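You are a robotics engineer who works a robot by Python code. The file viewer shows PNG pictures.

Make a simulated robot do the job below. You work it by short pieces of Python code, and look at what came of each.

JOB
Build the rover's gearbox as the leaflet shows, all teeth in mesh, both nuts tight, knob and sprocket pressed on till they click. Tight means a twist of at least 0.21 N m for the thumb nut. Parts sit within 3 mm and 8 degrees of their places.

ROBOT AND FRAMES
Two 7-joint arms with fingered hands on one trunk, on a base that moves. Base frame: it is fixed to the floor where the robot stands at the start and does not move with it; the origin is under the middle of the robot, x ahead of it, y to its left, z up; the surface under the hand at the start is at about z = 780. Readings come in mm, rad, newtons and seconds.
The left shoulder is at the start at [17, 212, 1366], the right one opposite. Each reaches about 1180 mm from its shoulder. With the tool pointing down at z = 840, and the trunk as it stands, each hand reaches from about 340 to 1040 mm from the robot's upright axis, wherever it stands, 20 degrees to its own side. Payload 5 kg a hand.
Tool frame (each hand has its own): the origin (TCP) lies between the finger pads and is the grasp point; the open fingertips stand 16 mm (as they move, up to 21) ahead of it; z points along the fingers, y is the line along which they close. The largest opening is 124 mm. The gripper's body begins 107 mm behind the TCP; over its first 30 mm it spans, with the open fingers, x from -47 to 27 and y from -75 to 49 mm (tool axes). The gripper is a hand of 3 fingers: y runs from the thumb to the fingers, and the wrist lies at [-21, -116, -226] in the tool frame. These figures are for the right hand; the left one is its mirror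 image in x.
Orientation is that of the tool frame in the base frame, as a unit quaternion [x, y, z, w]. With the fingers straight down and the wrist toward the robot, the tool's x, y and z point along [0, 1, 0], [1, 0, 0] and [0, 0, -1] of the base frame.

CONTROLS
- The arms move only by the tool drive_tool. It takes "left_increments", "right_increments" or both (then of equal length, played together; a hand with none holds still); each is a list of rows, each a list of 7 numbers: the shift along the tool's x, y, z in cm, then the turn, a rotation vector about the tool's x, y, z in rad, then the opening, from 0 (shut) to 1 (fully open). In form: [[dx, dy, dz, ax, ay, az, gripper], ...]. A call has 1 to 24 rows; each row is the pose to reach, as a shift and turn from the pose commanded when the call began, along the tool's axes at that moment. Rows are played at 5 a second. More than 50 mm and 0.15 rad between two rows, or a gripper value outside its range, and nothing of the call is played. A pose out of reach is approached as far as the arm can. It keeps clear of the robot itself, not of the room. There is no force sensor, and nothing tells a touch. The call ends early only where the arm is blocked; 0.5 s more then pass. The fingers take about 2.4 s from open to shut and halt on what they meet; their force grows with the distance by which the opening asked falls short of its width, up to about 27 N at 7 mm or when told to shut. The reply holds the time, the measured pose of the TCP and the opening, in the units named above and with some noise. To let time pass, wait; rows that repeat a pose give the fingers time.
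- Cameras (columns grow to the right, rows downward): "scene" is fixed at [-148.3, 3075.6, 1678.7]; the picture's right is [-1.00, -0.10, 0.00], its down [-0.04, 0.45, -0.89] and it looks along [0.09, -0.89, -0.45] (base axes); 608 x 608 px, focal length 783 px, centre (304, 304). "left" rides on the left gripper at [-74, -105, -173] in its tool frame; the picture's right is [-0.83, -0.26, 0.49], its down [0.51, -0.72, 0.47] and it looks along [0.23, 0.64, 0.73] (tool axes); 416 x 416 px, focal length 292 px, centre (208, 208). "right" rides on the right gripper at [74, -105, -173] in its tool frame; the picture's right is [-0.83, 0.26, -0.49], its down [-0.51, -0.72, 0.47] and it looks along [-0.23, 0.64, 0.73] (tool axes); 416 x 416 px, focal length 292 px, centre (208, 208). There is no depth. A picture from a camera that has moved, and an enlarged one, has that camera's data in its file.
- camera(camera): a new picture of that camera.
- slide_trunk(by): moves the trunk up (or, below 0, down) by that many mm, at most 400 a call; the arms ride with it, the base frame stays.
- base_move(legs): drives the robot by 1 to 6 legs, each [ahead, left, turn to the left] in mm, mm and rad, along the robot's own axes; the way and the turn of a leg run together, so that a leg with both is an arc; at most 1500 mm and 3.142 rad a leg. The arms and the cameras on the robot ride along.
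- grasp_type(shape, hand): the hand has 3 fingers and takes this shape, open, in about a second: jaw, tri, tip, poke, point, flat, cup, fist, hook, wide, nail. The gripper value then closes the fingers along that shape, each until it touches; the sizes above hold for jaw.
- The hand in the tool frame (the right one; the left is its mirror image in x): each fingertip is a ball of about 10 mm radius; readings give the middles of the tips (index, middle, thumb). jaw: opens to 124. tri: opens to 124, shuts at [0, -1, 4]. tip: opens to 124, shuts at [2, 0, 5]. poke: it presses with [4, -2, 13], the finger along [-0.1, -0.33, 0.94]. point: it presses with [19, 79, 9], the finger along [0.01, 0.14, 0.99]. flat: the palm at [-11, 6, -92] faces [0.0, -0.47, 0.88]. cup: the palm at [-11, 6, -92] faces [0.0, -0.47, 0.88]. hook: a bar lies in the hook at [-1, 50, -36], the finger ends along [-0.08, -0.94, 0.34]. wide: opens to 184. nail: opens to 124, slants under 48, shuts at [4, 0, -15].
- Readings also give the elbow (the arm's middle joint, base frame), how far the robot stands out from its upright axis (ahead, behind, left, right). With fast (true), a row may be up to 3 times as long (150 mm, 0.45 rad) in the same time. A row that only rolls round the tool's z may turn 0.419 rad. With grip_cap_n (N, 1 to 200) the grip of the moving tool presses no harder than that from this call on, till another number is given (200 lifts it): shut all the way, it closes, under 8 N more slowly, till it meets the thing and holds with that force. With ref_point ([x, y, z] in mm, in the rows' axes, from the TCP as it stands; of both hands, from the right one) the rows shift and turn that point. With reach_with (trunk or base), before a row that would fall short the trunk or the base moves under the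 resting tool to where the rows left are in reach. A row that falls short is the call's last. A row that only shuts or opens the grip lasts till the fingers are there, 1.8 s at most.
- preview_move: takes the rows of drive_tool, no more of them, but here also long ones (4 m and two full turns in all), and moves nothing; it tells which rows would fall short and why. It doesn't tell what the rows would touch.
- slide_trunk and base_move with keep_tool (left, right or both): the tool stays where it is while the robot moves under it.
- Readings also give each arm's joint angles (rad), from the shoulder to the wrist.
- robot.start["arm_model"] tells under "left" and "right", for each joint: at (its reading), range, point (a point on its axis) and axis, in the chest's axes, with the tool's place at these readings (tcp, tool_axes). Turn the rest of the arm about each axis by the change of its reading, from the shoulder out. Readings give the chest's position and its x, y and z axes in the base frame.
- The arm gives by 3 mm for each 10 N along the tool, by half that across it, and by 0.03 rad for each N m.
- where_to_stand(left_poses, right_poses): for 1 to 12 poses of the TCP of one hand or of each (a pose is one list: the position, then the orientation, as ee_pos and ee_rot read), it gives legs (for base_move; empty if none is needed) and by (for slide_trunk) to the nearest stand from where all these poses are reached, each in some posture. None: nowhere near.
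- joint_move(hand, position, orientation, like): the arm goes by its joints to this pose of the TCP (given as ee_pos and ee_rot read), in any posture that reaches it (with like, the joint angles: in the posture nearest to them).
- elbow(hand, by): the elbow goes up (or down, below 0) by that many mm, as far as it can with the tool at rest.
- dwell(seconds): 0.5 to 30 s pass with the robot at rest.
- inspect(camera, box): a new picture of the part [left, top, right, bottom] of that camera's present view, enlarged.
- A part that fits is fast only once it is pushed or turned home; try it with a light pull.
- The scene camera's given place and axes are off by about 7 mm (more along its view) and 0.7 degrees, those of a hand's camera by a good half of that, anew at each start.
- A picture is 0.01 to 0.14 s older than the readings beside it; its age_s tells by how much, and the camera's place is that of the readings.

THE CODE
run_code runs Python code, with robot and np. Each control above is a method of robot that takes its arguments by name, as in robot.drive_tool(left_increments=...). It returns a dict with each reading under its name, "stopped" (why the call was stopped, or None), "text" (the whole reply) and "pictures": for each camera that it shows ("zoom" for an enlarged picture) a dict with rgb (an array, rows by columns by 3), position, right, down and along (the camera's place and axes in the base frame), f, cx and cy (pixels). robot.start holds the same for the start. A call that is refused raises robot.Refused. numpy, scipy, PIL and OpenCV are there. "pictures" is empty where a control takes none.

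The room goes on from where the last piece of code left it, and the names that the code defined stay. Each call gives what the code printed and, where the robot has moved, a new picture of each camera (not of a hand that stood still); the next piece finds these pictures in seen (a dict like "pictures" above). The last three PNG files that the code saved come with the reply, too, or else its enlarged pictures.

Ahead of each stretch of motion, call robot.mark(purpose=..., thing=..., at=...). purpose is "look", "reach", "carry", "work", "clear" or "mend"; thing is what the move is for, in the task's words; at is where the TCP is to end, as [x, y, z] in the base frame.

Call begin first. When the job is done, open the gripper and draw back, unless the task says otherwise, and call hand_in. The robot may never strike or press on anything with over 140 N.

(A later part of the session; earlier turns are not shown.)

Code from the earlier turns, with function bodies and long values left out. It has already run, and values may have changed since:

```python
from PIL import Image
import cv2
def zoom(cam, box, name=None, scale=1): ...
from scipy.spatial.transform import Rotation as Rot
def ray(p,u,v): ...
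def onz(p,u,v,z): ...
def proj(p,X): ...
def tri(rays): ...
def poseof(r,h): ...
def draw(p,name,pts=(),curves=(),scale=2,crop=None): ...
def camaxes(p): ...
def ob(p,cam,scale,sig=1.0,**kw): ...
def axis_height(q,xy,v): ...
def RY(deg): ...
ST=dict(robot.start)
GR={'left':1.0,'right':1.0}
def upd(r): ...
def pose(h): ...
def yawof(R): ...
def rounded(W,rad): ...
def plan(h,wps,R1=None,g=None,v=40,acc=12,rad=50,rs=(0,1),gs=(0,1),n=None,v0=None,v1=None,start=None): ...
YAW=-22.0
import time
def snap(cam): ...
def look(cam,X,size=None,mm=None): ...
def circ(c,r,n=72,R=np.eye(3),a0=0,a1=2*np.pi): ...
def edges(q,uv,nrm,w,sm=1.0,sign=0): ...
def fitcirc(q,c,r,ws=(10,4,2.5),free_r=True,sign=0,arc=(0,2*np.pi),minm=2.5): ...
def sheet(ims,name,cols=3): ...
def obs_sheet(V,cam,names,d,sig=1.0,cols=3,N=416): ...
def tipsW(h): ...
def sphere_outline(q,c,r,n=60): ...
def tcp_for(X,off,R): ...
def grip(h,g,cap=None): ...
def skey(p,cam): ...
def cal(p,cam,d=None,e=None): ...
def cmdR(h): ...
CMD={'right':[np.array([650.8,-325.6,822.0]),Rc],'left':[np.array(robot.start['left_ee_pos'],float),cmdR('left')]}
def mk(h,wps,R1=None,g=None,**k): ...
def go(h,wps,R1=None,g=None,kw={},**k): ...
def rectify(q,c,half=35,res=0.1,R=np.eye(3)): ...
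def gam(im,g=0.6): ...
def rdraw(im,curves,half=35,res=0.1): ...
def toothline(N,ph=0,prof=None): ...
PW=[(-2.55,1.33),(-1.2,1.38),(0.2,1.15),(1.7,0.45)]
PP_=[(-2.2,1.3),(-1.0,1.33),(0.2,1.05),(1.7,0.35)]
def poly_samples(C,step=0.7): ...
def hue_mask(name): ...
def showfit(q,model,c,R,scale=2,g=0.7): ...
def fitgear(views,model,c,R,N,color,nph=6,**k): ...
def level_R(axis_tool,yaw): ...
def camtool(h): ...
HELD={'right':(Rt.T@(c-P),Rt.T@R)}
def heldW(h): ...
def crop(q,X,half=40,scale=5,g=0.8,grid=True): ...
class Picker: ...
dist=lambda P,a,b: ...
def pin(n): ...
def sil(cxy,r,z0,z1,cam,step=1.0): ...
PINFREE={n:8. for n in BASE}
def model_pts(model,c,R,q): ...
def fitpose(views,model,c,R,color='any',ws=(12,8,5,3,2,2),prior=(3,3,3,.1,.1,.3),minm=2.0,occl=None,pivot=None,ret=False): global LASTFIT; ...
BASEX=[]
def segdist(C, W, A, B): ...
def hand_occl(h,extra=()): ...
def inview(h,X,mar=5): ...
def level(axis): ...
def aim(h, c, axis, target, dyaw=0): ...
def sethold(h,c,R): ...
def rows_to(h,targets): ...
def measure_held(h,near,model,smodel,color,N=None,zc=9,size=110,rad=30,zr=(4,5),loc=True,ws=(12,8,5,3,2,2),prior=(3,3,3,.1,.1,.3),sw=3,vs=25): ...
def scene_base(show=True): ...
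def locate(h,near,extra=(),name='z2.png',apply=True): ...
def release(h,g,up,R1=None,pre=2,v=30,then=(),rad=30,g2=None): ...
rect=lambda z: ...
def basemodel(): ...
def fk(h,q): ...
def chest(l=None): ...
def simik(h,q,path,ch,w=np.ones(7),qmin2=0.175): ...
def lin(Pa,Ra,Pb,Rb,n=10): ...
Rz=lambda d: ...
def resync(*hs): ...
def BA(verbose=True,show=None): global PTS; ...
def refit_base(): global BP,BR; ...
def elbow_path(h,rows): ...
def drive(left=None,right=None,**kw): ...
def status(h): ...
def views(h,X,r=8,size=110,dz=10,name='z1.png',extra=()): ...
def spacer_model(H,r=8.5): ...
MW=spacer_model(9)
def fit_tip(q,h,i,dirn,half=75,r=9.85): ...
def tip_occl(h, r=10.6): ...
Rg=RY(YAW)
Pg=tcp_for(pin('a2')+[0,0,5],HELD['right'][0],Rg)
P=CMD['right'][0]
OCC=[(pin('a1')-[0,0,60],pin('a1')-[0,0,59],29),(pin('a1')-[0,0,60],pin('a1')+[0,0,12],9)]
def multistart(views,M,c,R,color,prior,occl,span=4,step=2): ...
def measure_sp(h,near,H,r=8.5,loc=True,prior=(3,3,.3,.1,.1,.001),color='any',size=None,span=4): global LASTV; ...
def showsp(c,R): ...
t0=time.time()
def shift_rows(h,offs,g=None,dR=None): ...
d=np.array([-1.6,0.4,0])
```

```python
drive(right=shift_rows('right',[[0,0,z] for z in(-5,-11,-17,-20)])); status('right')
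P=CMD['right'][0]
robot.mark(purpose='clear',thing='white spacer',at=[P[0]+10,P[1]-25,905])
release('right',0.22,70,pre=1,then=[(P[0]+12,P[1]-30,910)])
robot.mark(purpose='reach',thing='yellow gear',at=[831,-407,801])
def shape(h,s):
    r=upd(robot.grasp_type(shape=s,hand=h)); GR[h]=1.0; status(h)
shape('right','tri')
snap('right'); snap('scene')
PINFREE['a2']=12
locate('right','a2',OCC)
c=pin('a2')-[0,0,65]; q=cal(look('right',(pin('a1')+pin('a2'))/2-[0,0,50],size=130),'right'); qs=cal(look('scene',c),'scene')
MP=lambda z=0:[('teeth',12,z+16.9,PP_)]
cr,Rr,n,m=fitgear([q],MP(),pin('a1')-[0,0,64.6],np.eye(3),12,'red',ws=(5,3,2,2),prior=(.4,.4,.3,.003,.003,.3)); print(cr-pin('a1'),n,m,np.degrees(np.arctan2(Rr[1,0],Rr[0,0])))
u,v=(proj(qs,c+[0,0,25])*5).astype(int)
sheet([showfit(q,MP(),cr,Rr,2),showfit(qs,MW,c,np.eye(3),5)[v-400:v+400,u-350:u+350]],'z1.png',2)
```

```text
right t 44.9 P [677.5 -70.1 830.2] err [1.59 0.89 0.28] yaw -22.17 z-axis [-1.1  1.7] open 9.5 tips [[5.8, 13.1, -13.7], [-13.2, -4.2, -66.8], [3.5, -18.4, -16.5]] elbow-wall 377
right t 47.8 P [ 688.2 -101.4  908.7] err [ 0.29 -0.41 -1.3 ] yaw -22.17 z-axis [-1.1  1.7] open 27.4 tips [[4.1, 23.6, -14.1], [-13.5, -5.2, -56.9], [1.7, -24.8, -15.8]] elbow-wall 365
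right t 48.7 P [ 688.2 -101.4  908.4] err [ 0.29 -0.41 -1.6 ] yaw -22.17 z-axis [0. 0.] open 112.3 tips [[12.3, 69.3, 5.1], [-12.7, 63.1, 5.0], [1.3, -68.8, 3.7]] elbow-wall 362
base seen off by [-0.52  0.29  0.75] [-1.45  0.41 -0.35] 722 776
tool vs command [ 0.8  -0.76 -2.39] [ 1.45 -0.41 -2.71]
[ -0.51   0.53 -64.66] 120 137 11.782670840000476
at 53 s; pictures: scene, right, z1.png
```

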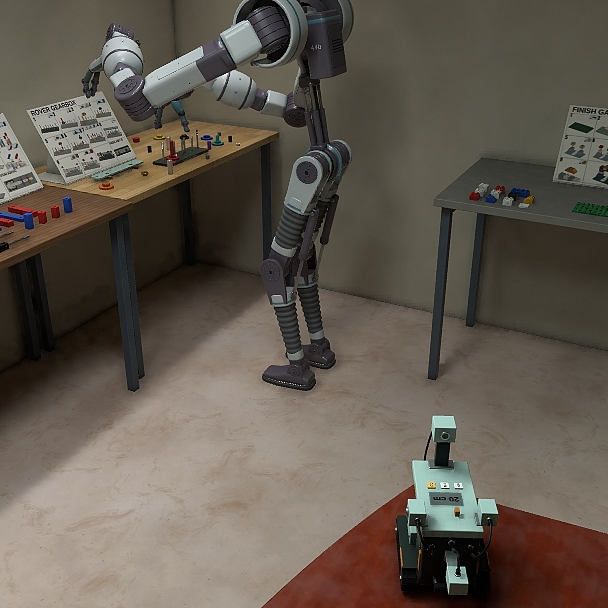

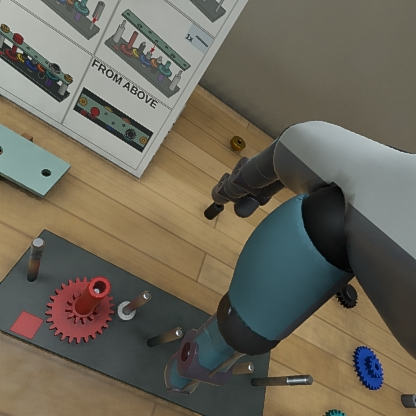

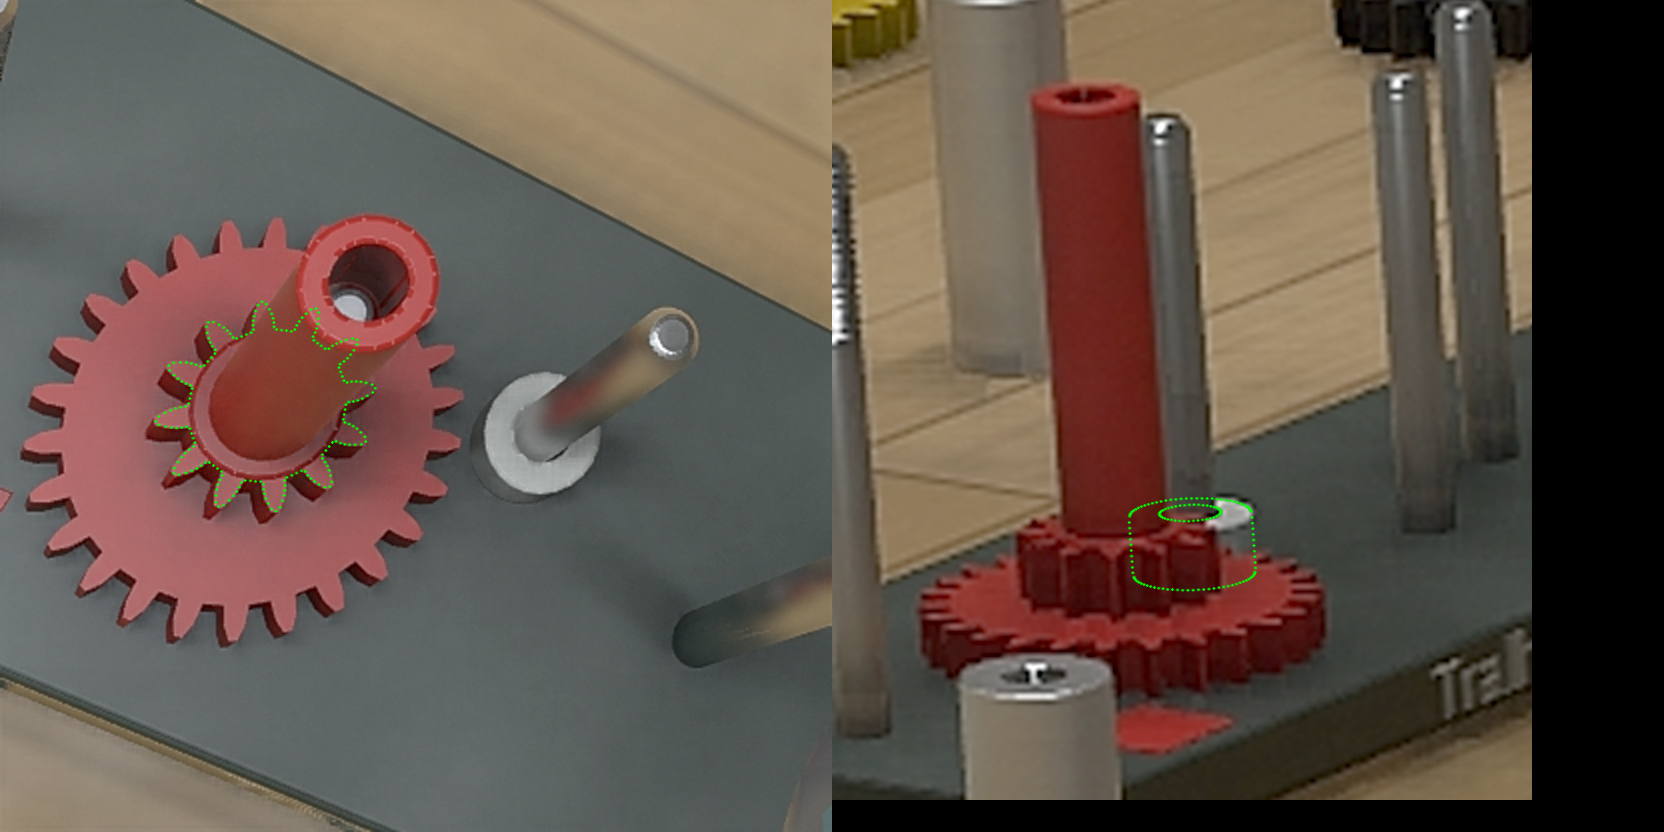

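```python
PH={'a1':11.78}
def tiltx(R,deg): return R@Rot.from_euler('x',deg,degrees=True).as_matrix()
Rg=tiltx(RY(YAW),-1.0); print((Rg@[0,-24,0])[2])
GOFF=np.array([-0.5,1.4,4.3])
Pg=tcp_for(PTS['yel']+[0,0,18],GOFF,Rg)
robot.mark(purpose='reach',thing='yellow gear',at=(Pg-[0,0,18]).tolist())
go('right',[(760,-250,915),(Pg[0],Pg[1],885),Pg],Rg,0.27,v=36,acc=11,rad=60,gs=(0,0.8))
MG=[('teeth',26,8,PW),('bore',4.27,18),('back',9.7,17.8)]
def measure_gear_table(h,X,color,model=MG):
    snap(h); X=np.array(X,float); c=X-[0,0,18]; q=cal(look(h,c+[0,0,10],size=110),h); best=None
    for dx in(-1.5,0,1.5):
        for dy in(-1.5,0,1.5):
            r=fitgear([q],model,c+[dx,dy,0],np.eye(3),26,color,nph=4,ws=(10,6,3),prior=(3,3,.05,.003,.003,.3),occl=tip_occl(h,9.5))
            if best is None or r[2]>best[2]: best=r
    c,R,n,m=fitpose([q],model,best[0],best[1],color,ws=(3,2,2),prior=(3,3,.05,.003,.003,.3),occl=tip_occl(h,9.5))
    P,Rt=camtool(h); print(c,n,m,'phase',np.degrees(np.arctan2(R[1,0],R[0,0]))%(360/26),'hub top in tool',Rt.T@(c+[0,0,18]-P))
    T=tipsW(h); im=showfit(q,model,c,R,2); im2=gam(draw(q,None,curves=[sphere_outline(q,t,10) for t in T],scale=2),.7)
    sheet([im,im2],'z1.png',2); return c,R,q
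c,R,q=measure_gear_table('right',PTS['yel'],'yel')
print(fit_tip(q,'right',0,[0,-0.4,1]),ST['right_fingertips'])
```

```text
-0.4188577544948043
right t 56.7 P [ 831.9 -404.9  818.5] err [ 1.03  1.66 -0.83] yaw -21.86 z-axis [13.9 -2.7] open 34.8 tips [[12.0, 25.4, 5.8], [-13.0, 26.6, 4.9], [-0.9, -27.3, 2.8]] elbow-wall 386
[ 832.12 -407.98  779.06] 358 371 phase 4.241344712140325 hub top in tool [-2.83  1.06 21.45]
(array([ 9.86, 27.59,  5.8 ]), np.float64(0.7567567567567568)) [[12.0, 25.4, 5.8], [-13.0, 26.6, 4.9], [-0.9, -27.3, 2.8]]
at 57 s; pictures: scene, right, z1.png
```

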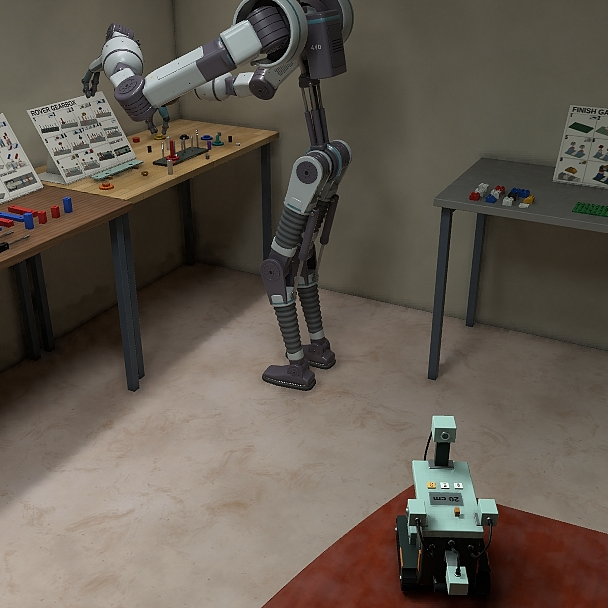

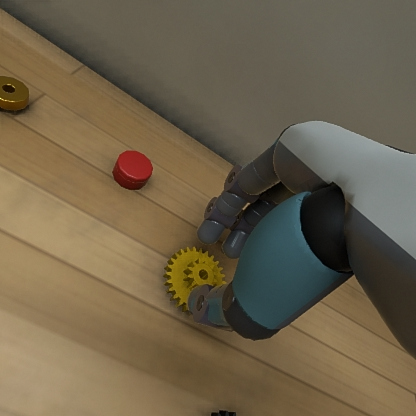

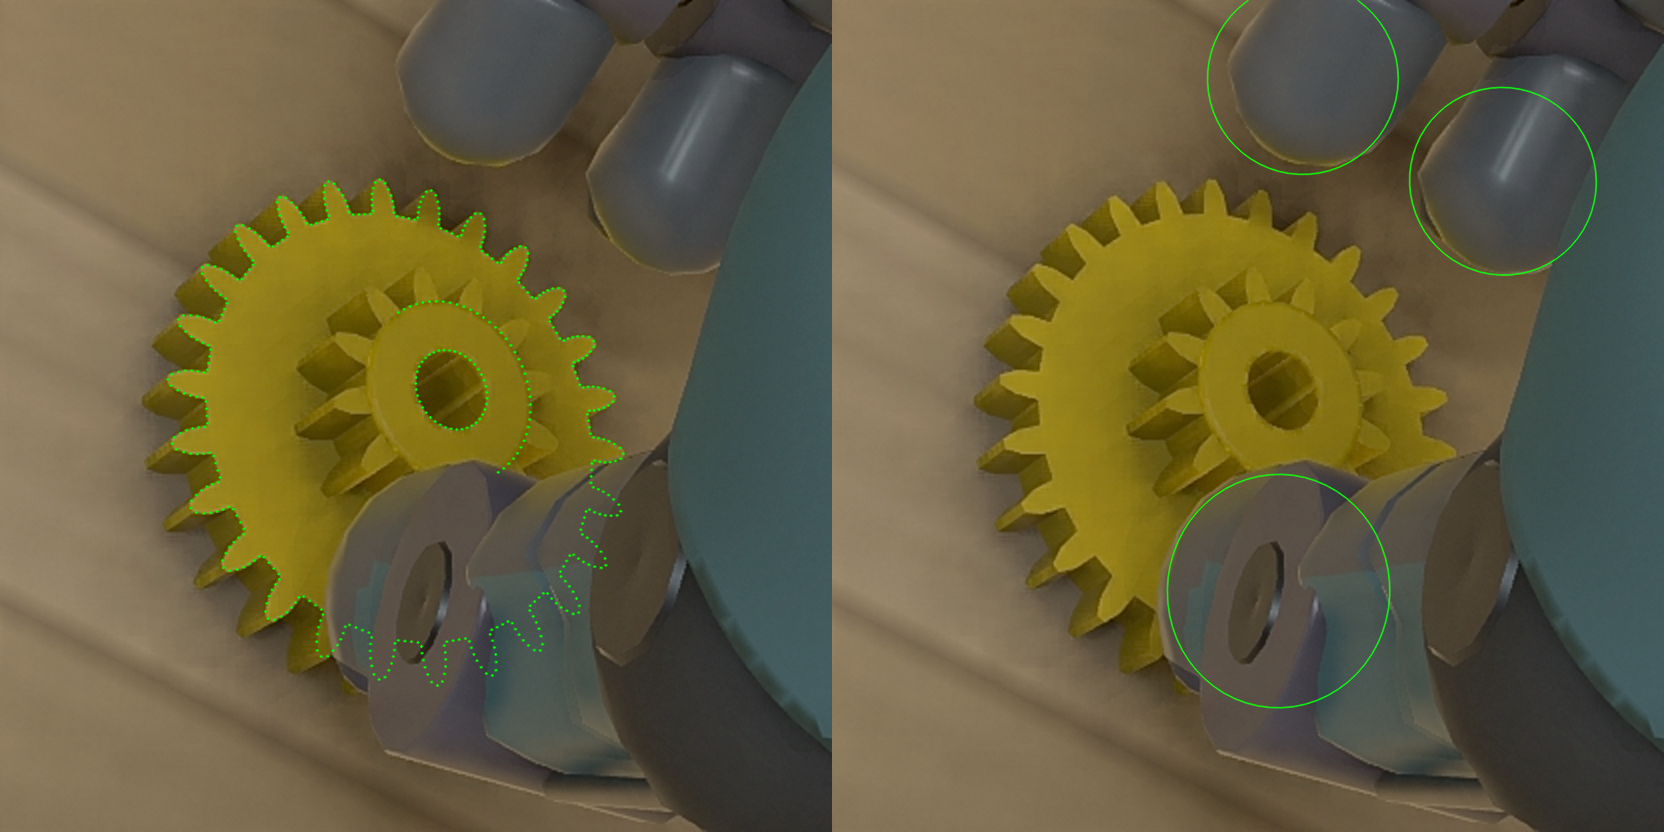

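```python
def down_and_shut(h,d,g,cap,fr=(0.3,0.65,0.9,1.0)):
    d=np.array(d,float)/10
    rows=[[float(d[0]*min(1,2*f)),float(d[1]*min(1,2*f)),float(d[2]*f),0,0,0,g] for f in fr]; rows.append(rows[-1][:6]+[0.0])
    drive(**{h:rows},grip_cap_n=cap); status(h)
down_and_shut('right',[-1.5,-0.4,18.0],0.27,7)
c,R,q=measure_gear_table('right',PTS['yel'],'yel'); sethold('right',c,R)
snap('scene'); qs=cal(look('scene',c),'scene'); u,v=(proj(qs,c+[0,0,20])*8).astype(int)
Image.fromarray(gam(draw(qs,None,scale=8)[v-300:v+300,u-500:u+500])).save('z2.png')
```

```text
right t 58.2 P [ 832.6 -407.5  803.5] err [2.37 0.42 2.17] yaw -21.70 z-axis [19.5 -3.7] open 27.7 tips [[11.8, 23.2, 5.4], [-12.8, 22.2, 4.7], [0.0, -25.7, 2.3]] elbow-wall 391
[ 832.77 -408.37  779.06] 255 286 phase 4.048226371712463 hub top in tool [-0.77  0.35  6.45]
in tool [-0.83  0.   24.45] [  -0.89   21.46 -999.77]
at 58 s; pictures: scene, right, z1.png, z2.png
```

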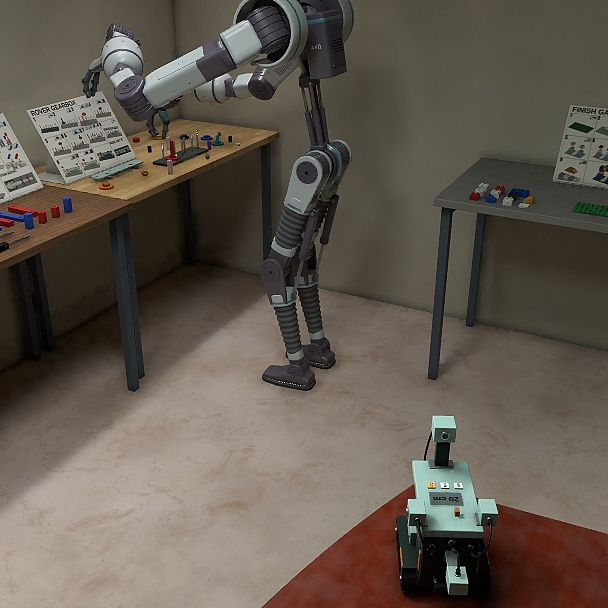

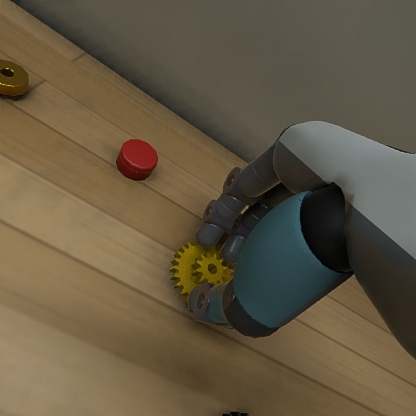

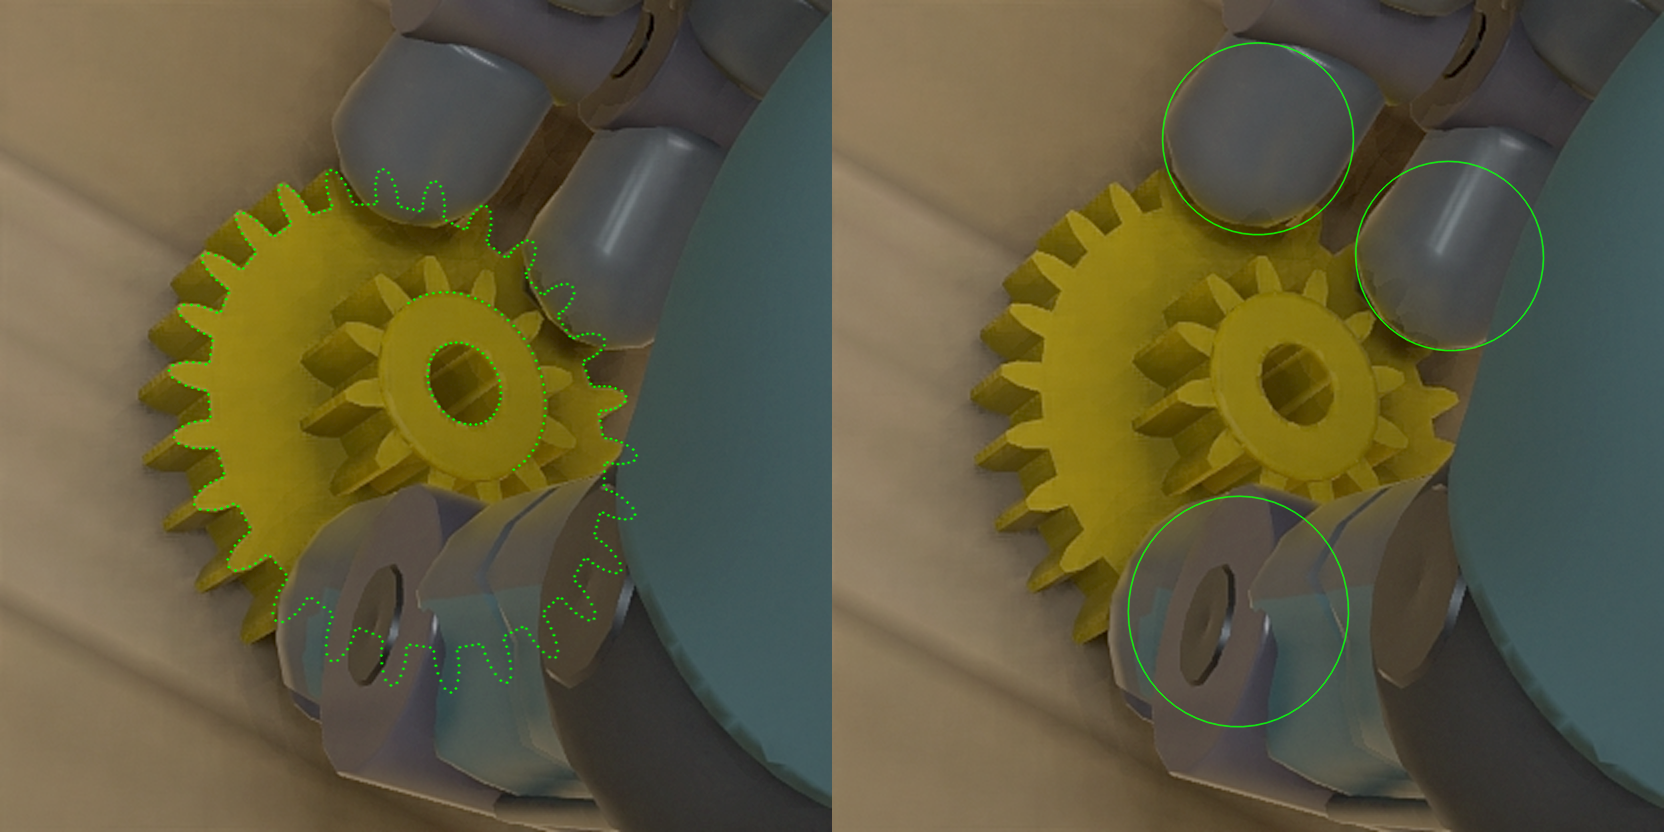

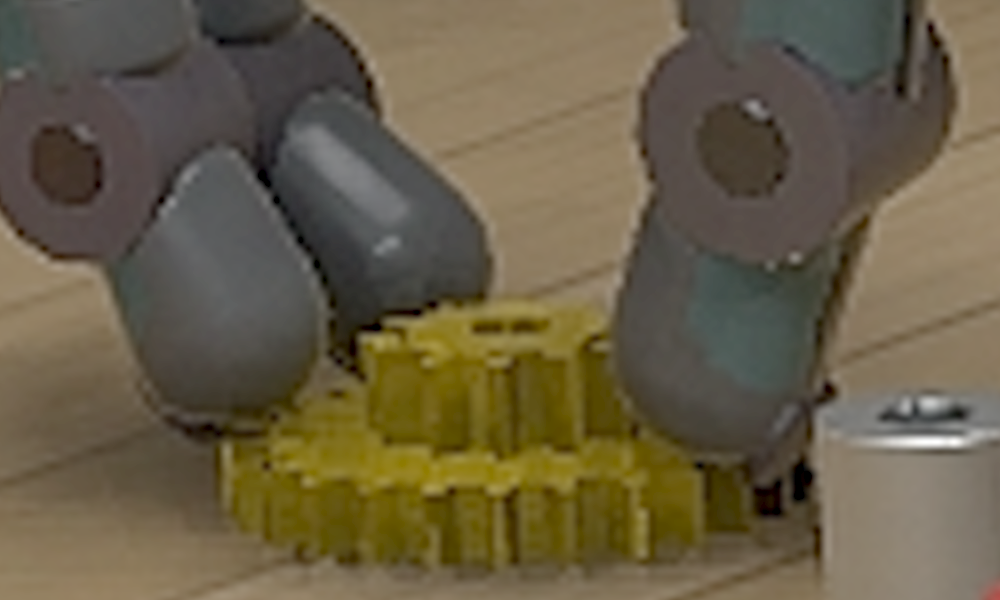

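```python
robot.mark(purpose='carry',thing='yellow gear',at=(pin('a2')+[0,0,-33]).tolist())
drive(right=[[0,0,-0.15,0,0,0,0.0],[0,0,-0.22,0,0,0,0.0],[0,0,-0.22,0,0,0,0.0]]); status('right')
c,R,q=measure_gear_table('right',PTS['yel'],'yel'); sethold('right',c,R)
snap('scene'); qs=cal(look('scene',c),'scene'); u,v=(proj(qs,c+[0,0,20])*8).astype(int)
Image.fromarray(gam(draw(qs,None,scale=8)[v-300:v+300,u-500:u+500])).save('z2.png')
```

```text
right t 59.3 P [ 831.3 -407.5  803.6] err [1.11 0.41 0.07] yaw -21.86 z-axis [16.7 -3.2] open 24.4 tips [[11.7, 19.4, 5.2], [-13.5, 20.5, 3.6], [1.5, -20.1, 2.9]] elbow-wall 389
[ 834.25 -408.72  779.07] 214 253 phase 5.438321571887317 hub top in tool [-0.06  3.08  6.59]
in tool [-0.11  2.78 24.58] [   2.44   13.77 -999.9 ]
at 59 s; pictures: scene, right, z1.png, z2.png
```

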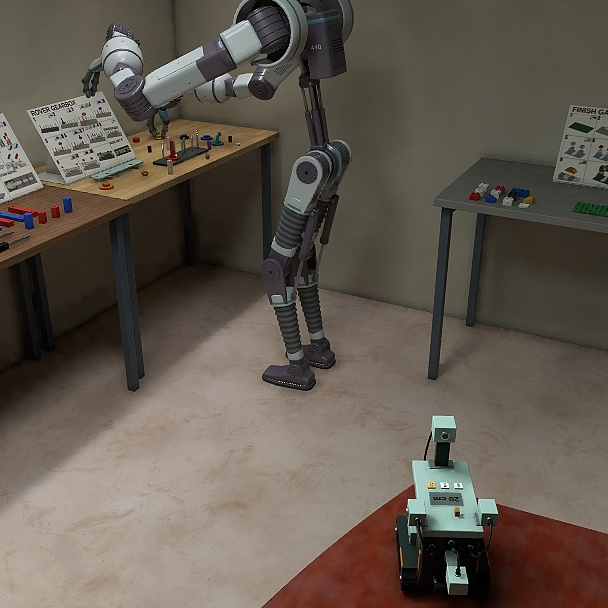

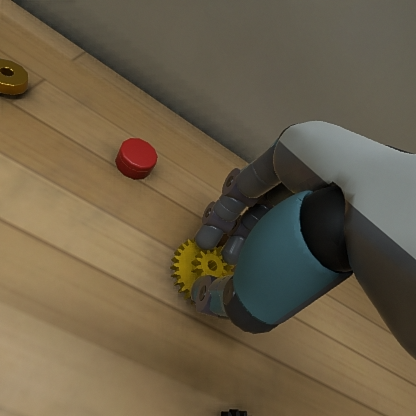

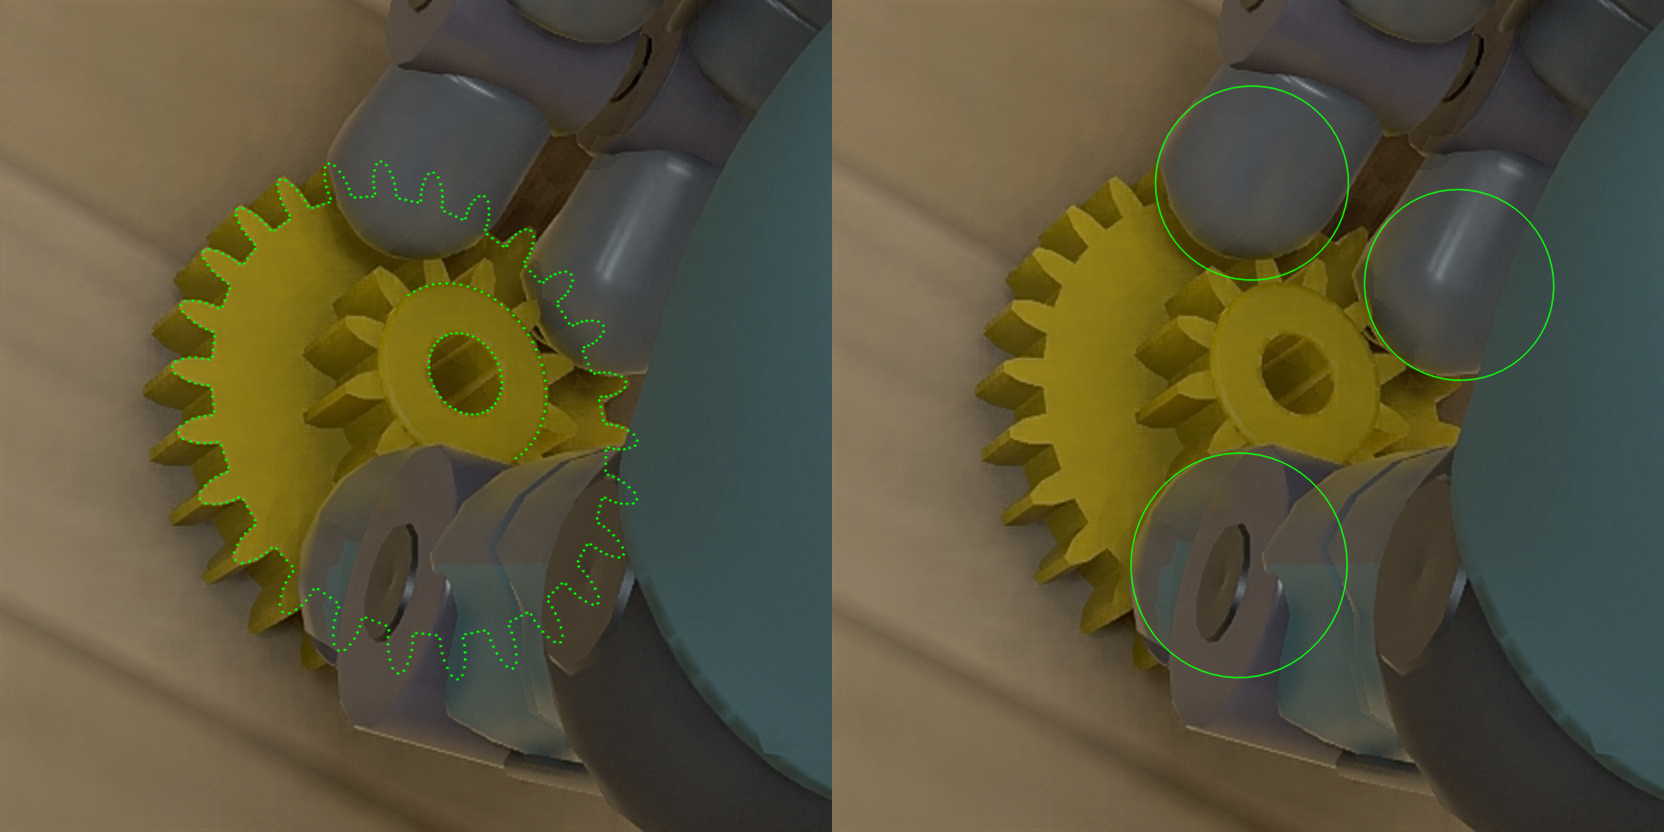

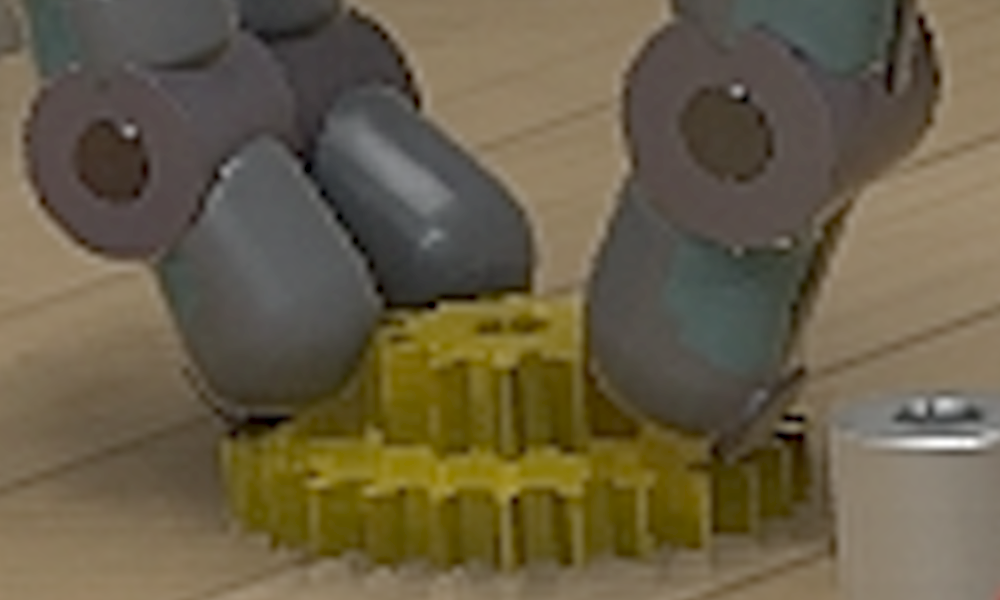

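```python
drive(right=[[0,0,-0.2*k,0,0,0,0.0] for k in (0.3,1,2.5,4)]); status('right')
MGS=[('side',27.3,1.5,7.5)]
def measure_gear(h,near,color,model=MG,loc=True,span=1.5,zp=1.0):
    snap(h); snap('scene'); c,R=heldW(h)
    if loc: locate(h,near,[(c+[0,0,4],c+[0,0,5],30)]+OCC)
    c,R=heldW(h); q=cal(look(h,c+[0,0,10],size=105),h); qs=cal(look('scene',c),'scene'); best=None; pr=(3,3,zp,.1,.1,.3); oc=tip_occl(h,9.5)
    for dx in(-span,0,span):
        for dy in(-span,0,span):
            r=fitgear([q],model,c+[dx,dy,0],R,26,color,nph=4,ws=(10,6,3),prior=pr,occl=oc)
            if best is None or r[2]>best[2]: best=r
    c,R,n,m=fitpose([q],model,best[0],best[1],color,ws=(3,2,2),prior=pr,occl=oc); ref=pin(near) if near else 0
    print('hand only',c-ref,R[:2,2]*1000,n,m,'phase %.2f'%(np.degrees(np.arctan2(R[1,0],R[0,0]))%(360/26))); sethold(h,c,R)
    global LASTG; LASTG=(q,qs,model,near); showg(c,R); return c,R
def showg(c,R):
    q,qs,model,near=LASTG; u,v=(proj(qs,c+[0,0,6])*8).astype(int); im=showfit(qs,model,c,R,8)
    if near:
        for z in(0,-30):
            uu,vv=proj(qs,pin(near)+[0,0,z])*8; cv2.drawMarker(im,(int(uu),int(vv)),(255,0,255),cv2.MARKER_CROSS,20,1)
    sheet([showfit(q,model,c,R,2),im[v-416:v+416,u-400:u+400]],'z1.png',2)
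c,R=measure_gear('right',None,'yel',loc=False,zp=3)
```

```text
right t 60.6 P [ 830.2 -407.6  809.9] err [ 0.14  0.26 -1.62] yaw -21.86 z-axis [16.7 -3.2] open 17.8 tips [[12.6, 17.8, 5.5], [-13.0, 18.3, 5.2], [-0.6, -20.2, 3.6]] elbow-wall 387
hand only [ 831.67 -408.53  780.79] [3.89 0.67] 226 235 phase 9.64
in tool [-0.41  1.23 29.13] [   5.29   20.03 -999.79]
at 61 s; pictures: scene, right, z1.png
```

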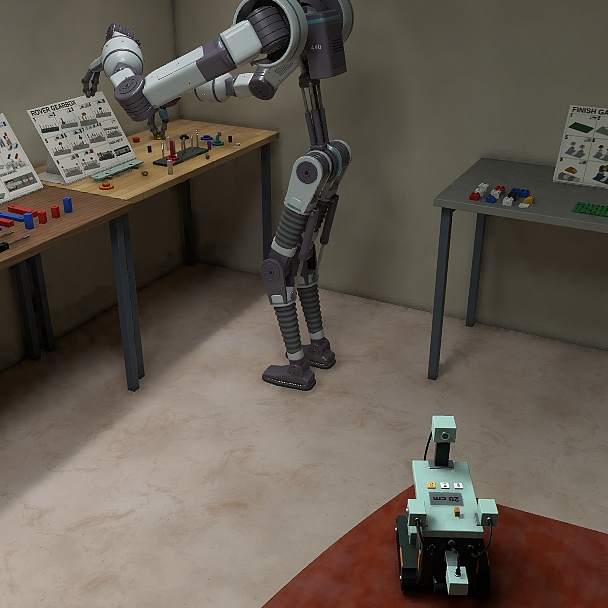

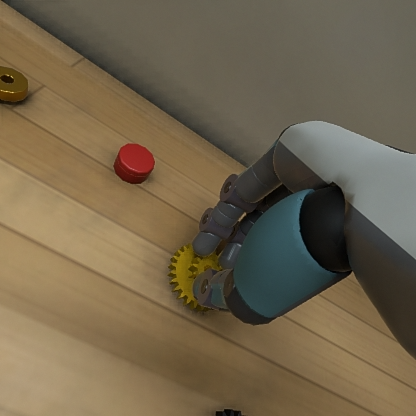

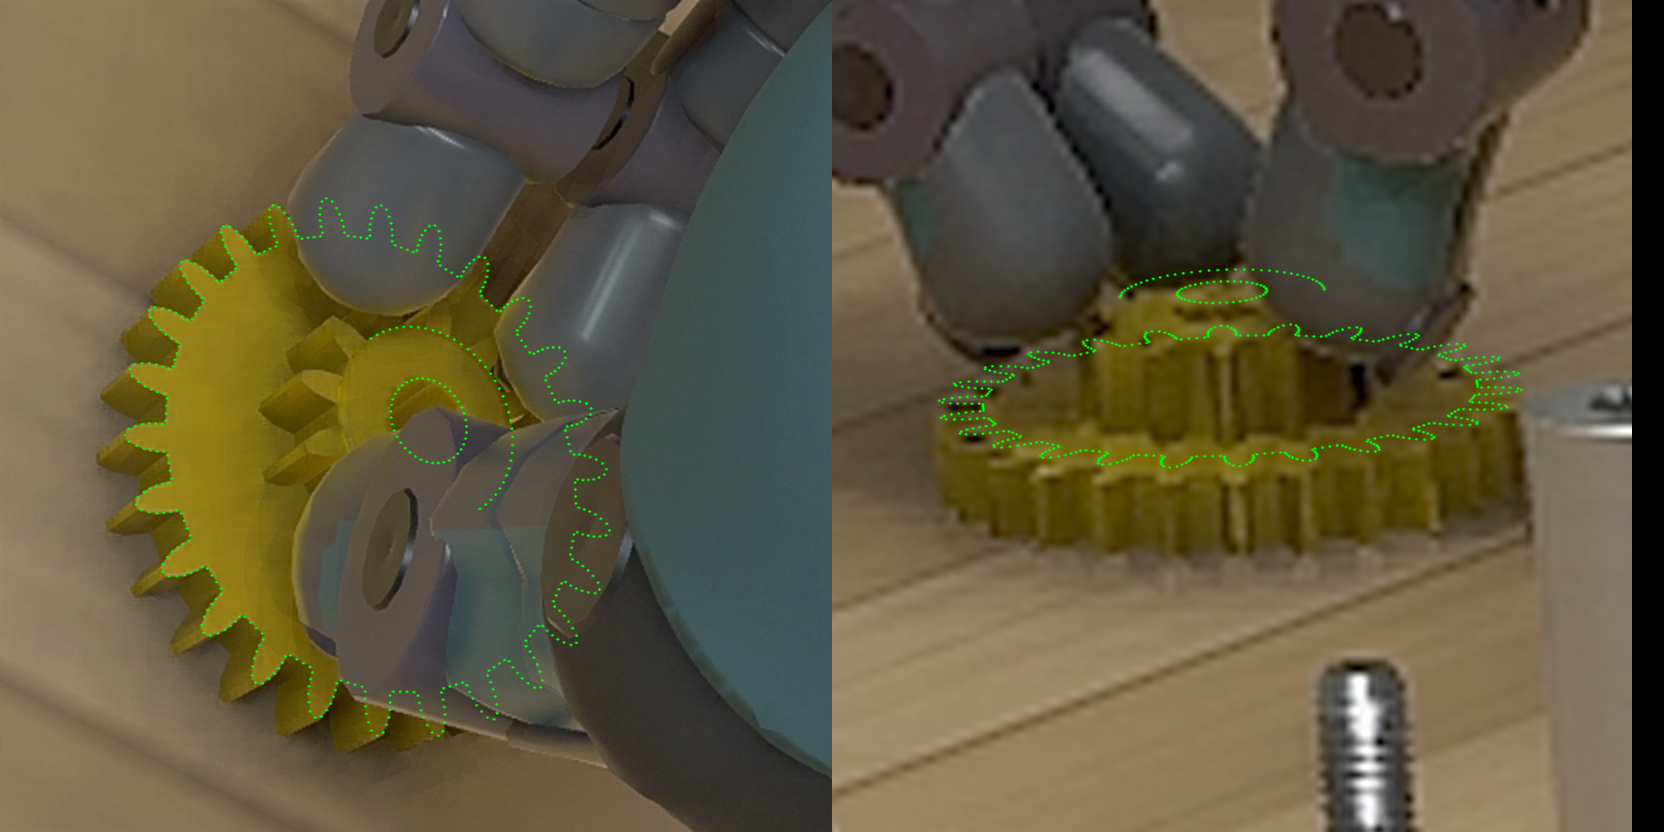

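```python
Xy=np.array([832.5,-408.9,797.1])
robot.mark(purpose='mend',thing='yellow gear',at=[831,-412,783])
P=CMD['right'][0]
drive(right=rows_to('right',[(P+[0,0,z],CMD['right'][1],0.3) for z in(3,12,22)])); 
shape('right','nail')
Rg=RY(YAW); NOFF=np.array([2.5,0.8,-3.3])   # point between the nail tips, in the tool frame
Pg=tcp_for(Xy-[0,0,10]+[0,0,20],NOFF,Rg)
drive(right=rows_to('right',[(CMD['right'][0]+(Pg-CMD['right'][0])*f,Rg,g) for f,g in((0.1,0.85),(0.2,0.7),(0.35,0.55),(0.5,0.42),(0.7,0.31),(0.9,0.31),(1,0.31))])); status('right')
c,R,q=measure_gear_table('right',Xy,'yel')
print(fit_tip(q,'right',0,[0,-1,0.6]),fit_tip(q,'right',2,[0,1,0.3],r=10.6))
```

```text
right t 62.8 P [ 830.  -405.7  832.8] err [-0.06  2.16 -0.72] yaw -21.86 z-axis [16.7 -3.2] open 114.6 tips [[0.4, 68.0, 4.2], [-13.4, -4.0, -54.4], [0.5, -71.1, 1.9]] elbow-wall 380
right t 64.9 P [ 832.9 -410.1  802. ] err [ 2.08  0.82 -1.8 ] yaw -21.76 z-axis [-0.5 -2.8] open 43.5 tips [[3.3, 32.2, -13.9], [-12.6, -3.6, -55.6], [2.3, -32.6, -16.1]] elbow-wall 392
[ 830.65 -408.05  779.11] 382 398 phase 7.80083459934879 hub top in tool [ 1.08 -2.85  4.89]
(array([  2.04,  32.79, -13.9 ]), np.float64(0.6842105263157895)) (array([  1.26, -32.35, -16.1 ]), np.float64(0.7647058823529411))
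at 65 s; pictures: scene, right, z1.png
```

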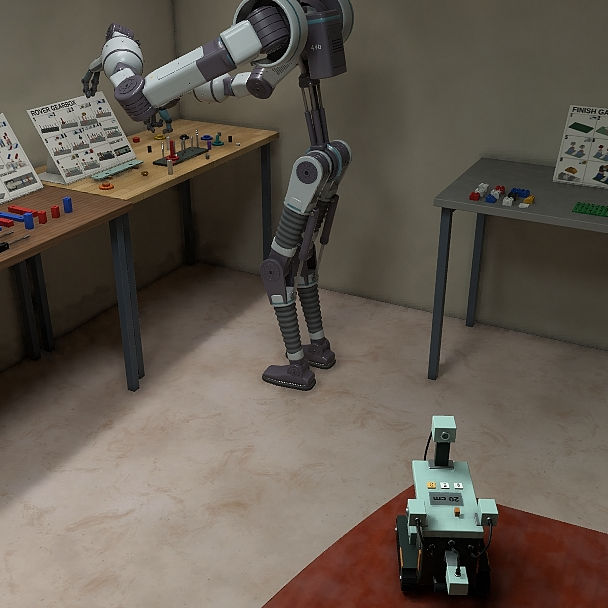

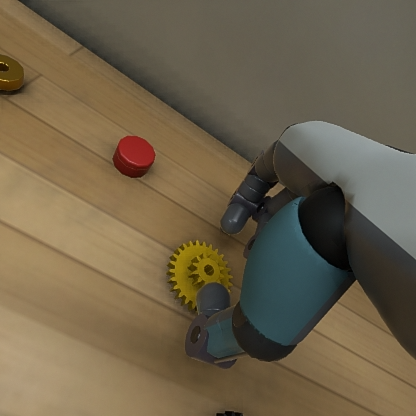

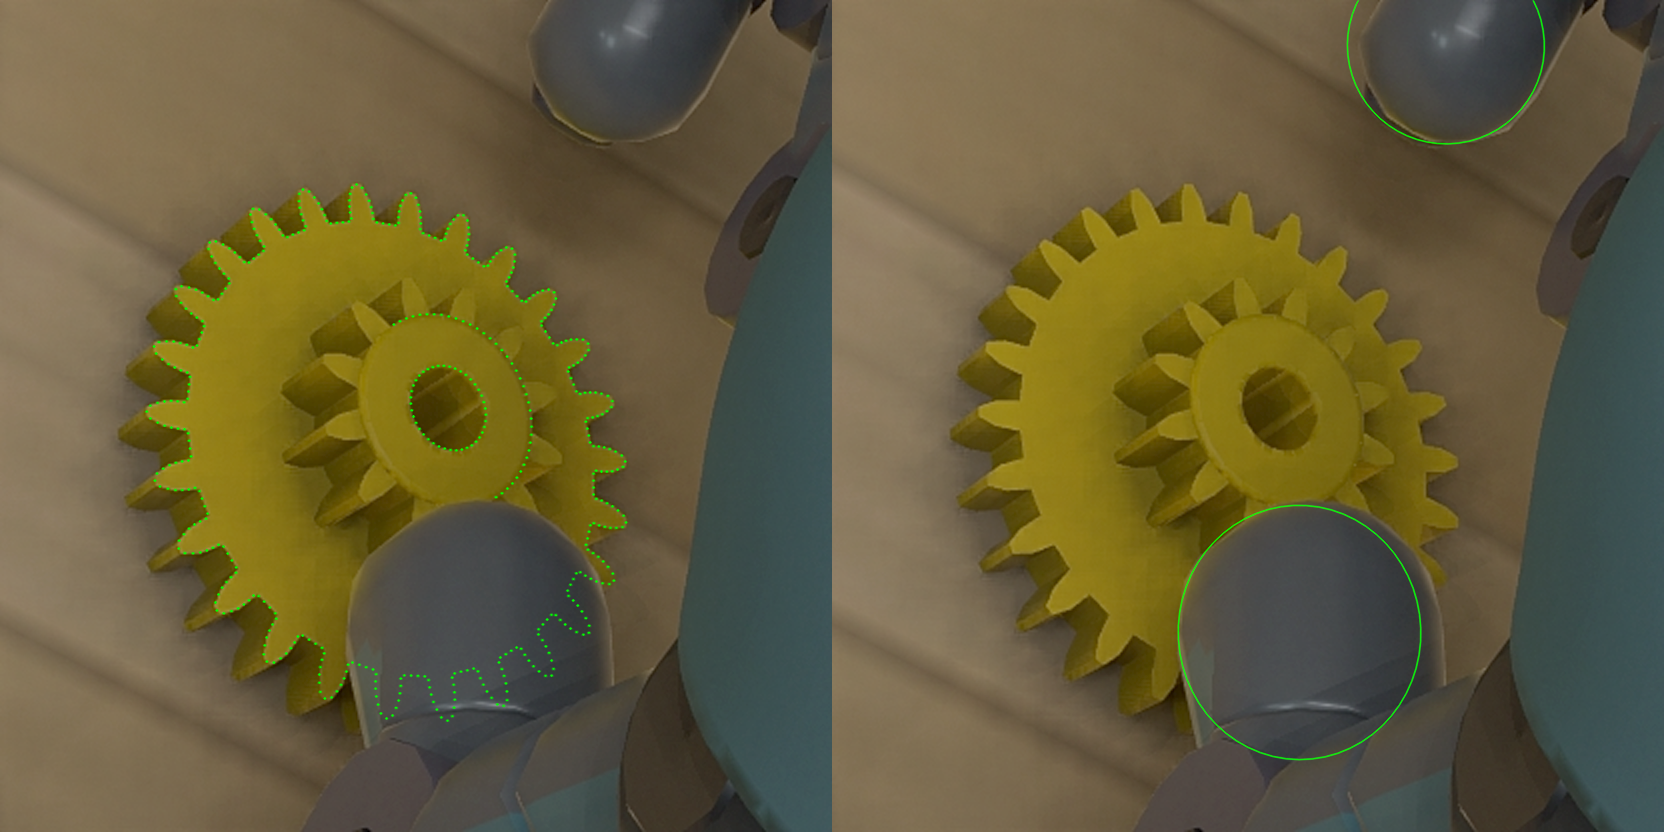

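```python
down_and_shut('right',[-0.5,-2.5,17.8],0.27,6,fr=(0.2,0.5,0.8,1.0))
c,R,q=measure_gear_table('right',Xy,'yel'); sethold('right',c,R)
snap('scene'); qs=cal(look('scene',c),'scene'); u,v=(proj(qs,c+[0,0,20])*8).astype(int)
Image.fromarray(gam(draw(qs,None,scale=8)[v-300:v+300,u-500:u+500])).save('z2.png')
```

```text
right t 67.3 P [ 828.5 -409.9  785.6] err [ 0.18  0.55 -0.4 ] yaw -21.76 z-axis [-0.5 -2.8] open 21.5 tips [[5.0, 19.4, -15.2], [-13.0, -4.7, -62.3], [2.8, -23.3, -17.3]] elbow-wall 394
[ 828.89 -408.34  779.12] 310 343 phase 10.10541054507119 hub top in tool [  1.56  -0.21 -11.53]
in tool [ 1.61 -0.22  6.47] [   0.07   -4.26 -999.99]
at 67 s; pictures: scene, right, z1.png, z2.png
```

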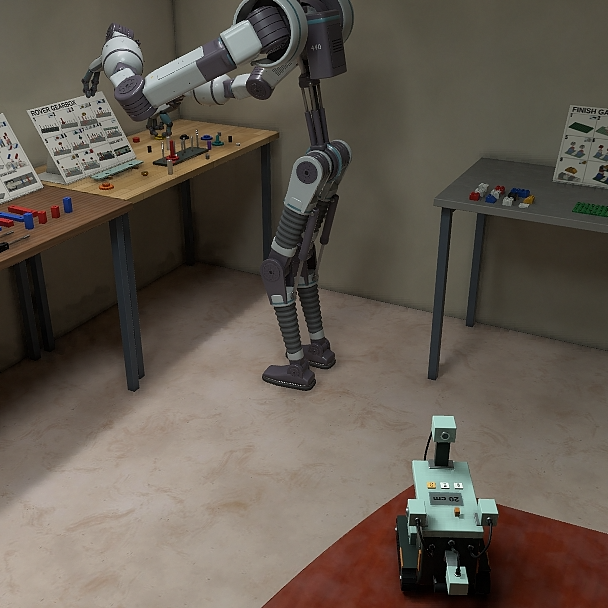

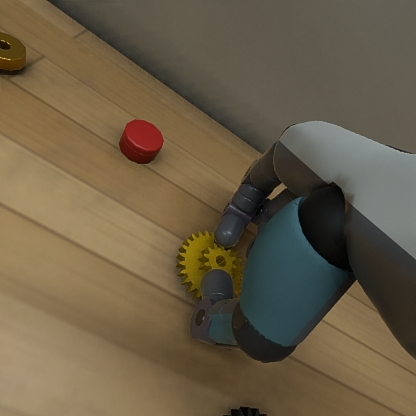

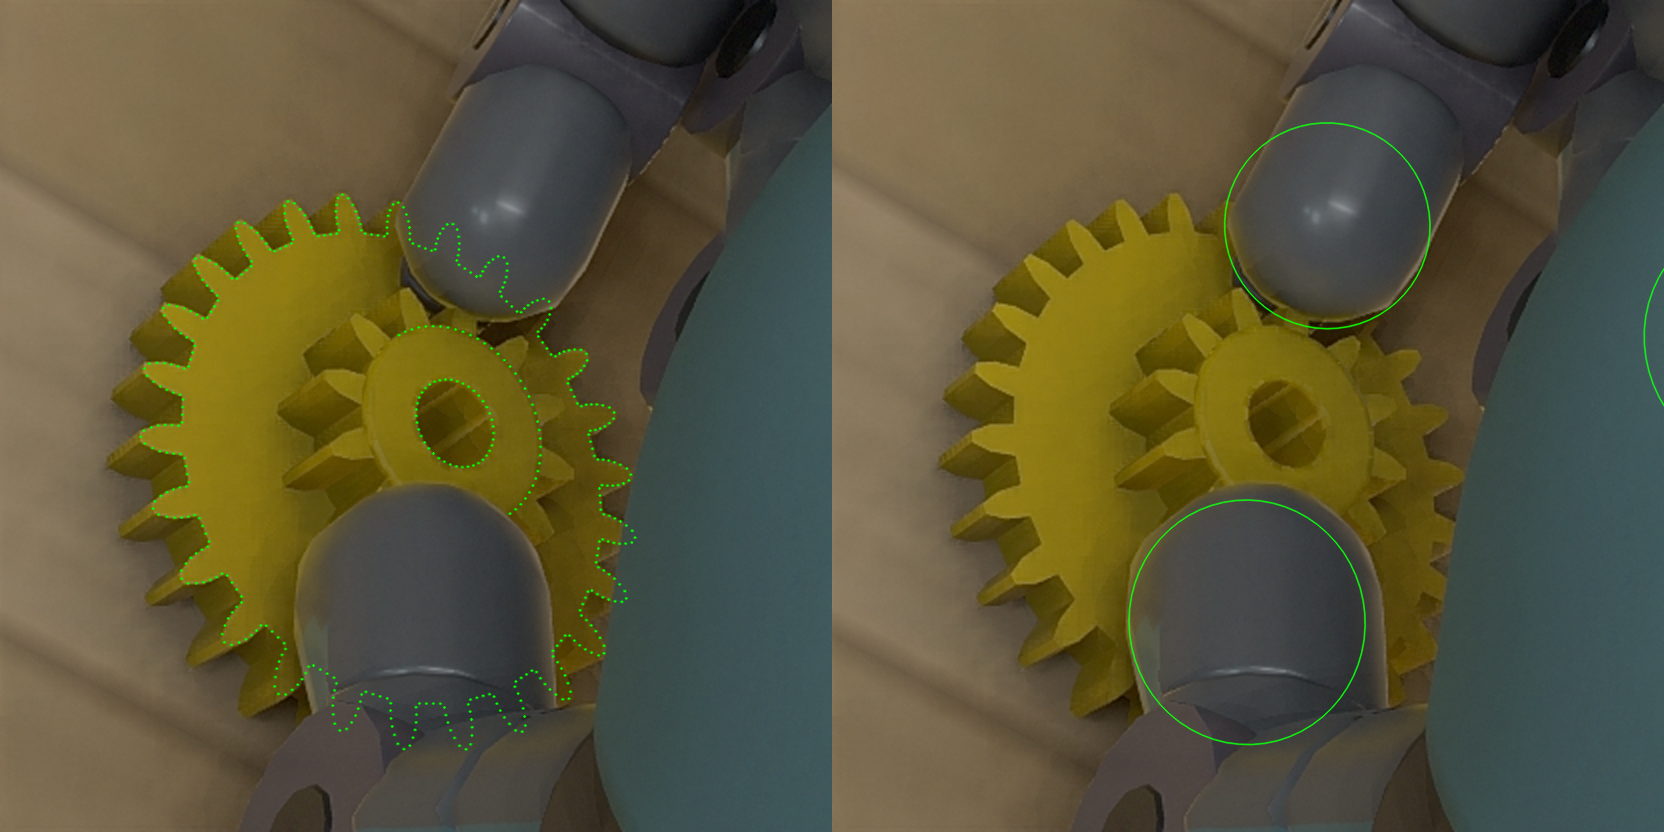

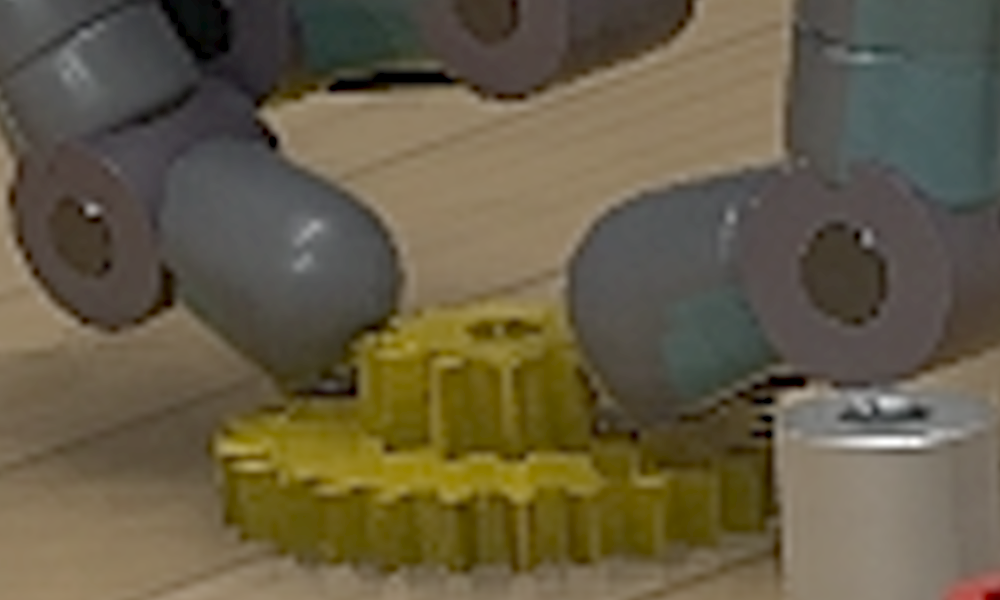

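```python
robot.mark(purpose='carry',thing='yellow gear',at=(pin('a2')+[0,0,-50]).tolist())
drive(right=[[0,0,-z,0,0,0,0.0] for z in (0.3,0.9,1.4)]); status('right')
c,R=measure_gear('right',None,'yel',loc=False,zp=3)
```

```text
right t 68.4 P [ 830.3 -410.6  800.4] err [ 1.98 -0.15  0.4 ] yaw -21.76 z-axis [-2.2 -3.9] open 19.5 tips [[5.7, 18.2, -14.1], [-13.4, -4.4, -66.4], [2.8, -23.3, -17.3]] elbow-wall 394
hand only [ 827.99 -407.61  791.95] [ 43.96 -29.49] 326 334 phase 11.94
in tool [ 1.96 -3.25  8.44] [ -15.51   51.17 -998.57]
at 68 s; pictures: scene, right, z1.png
```

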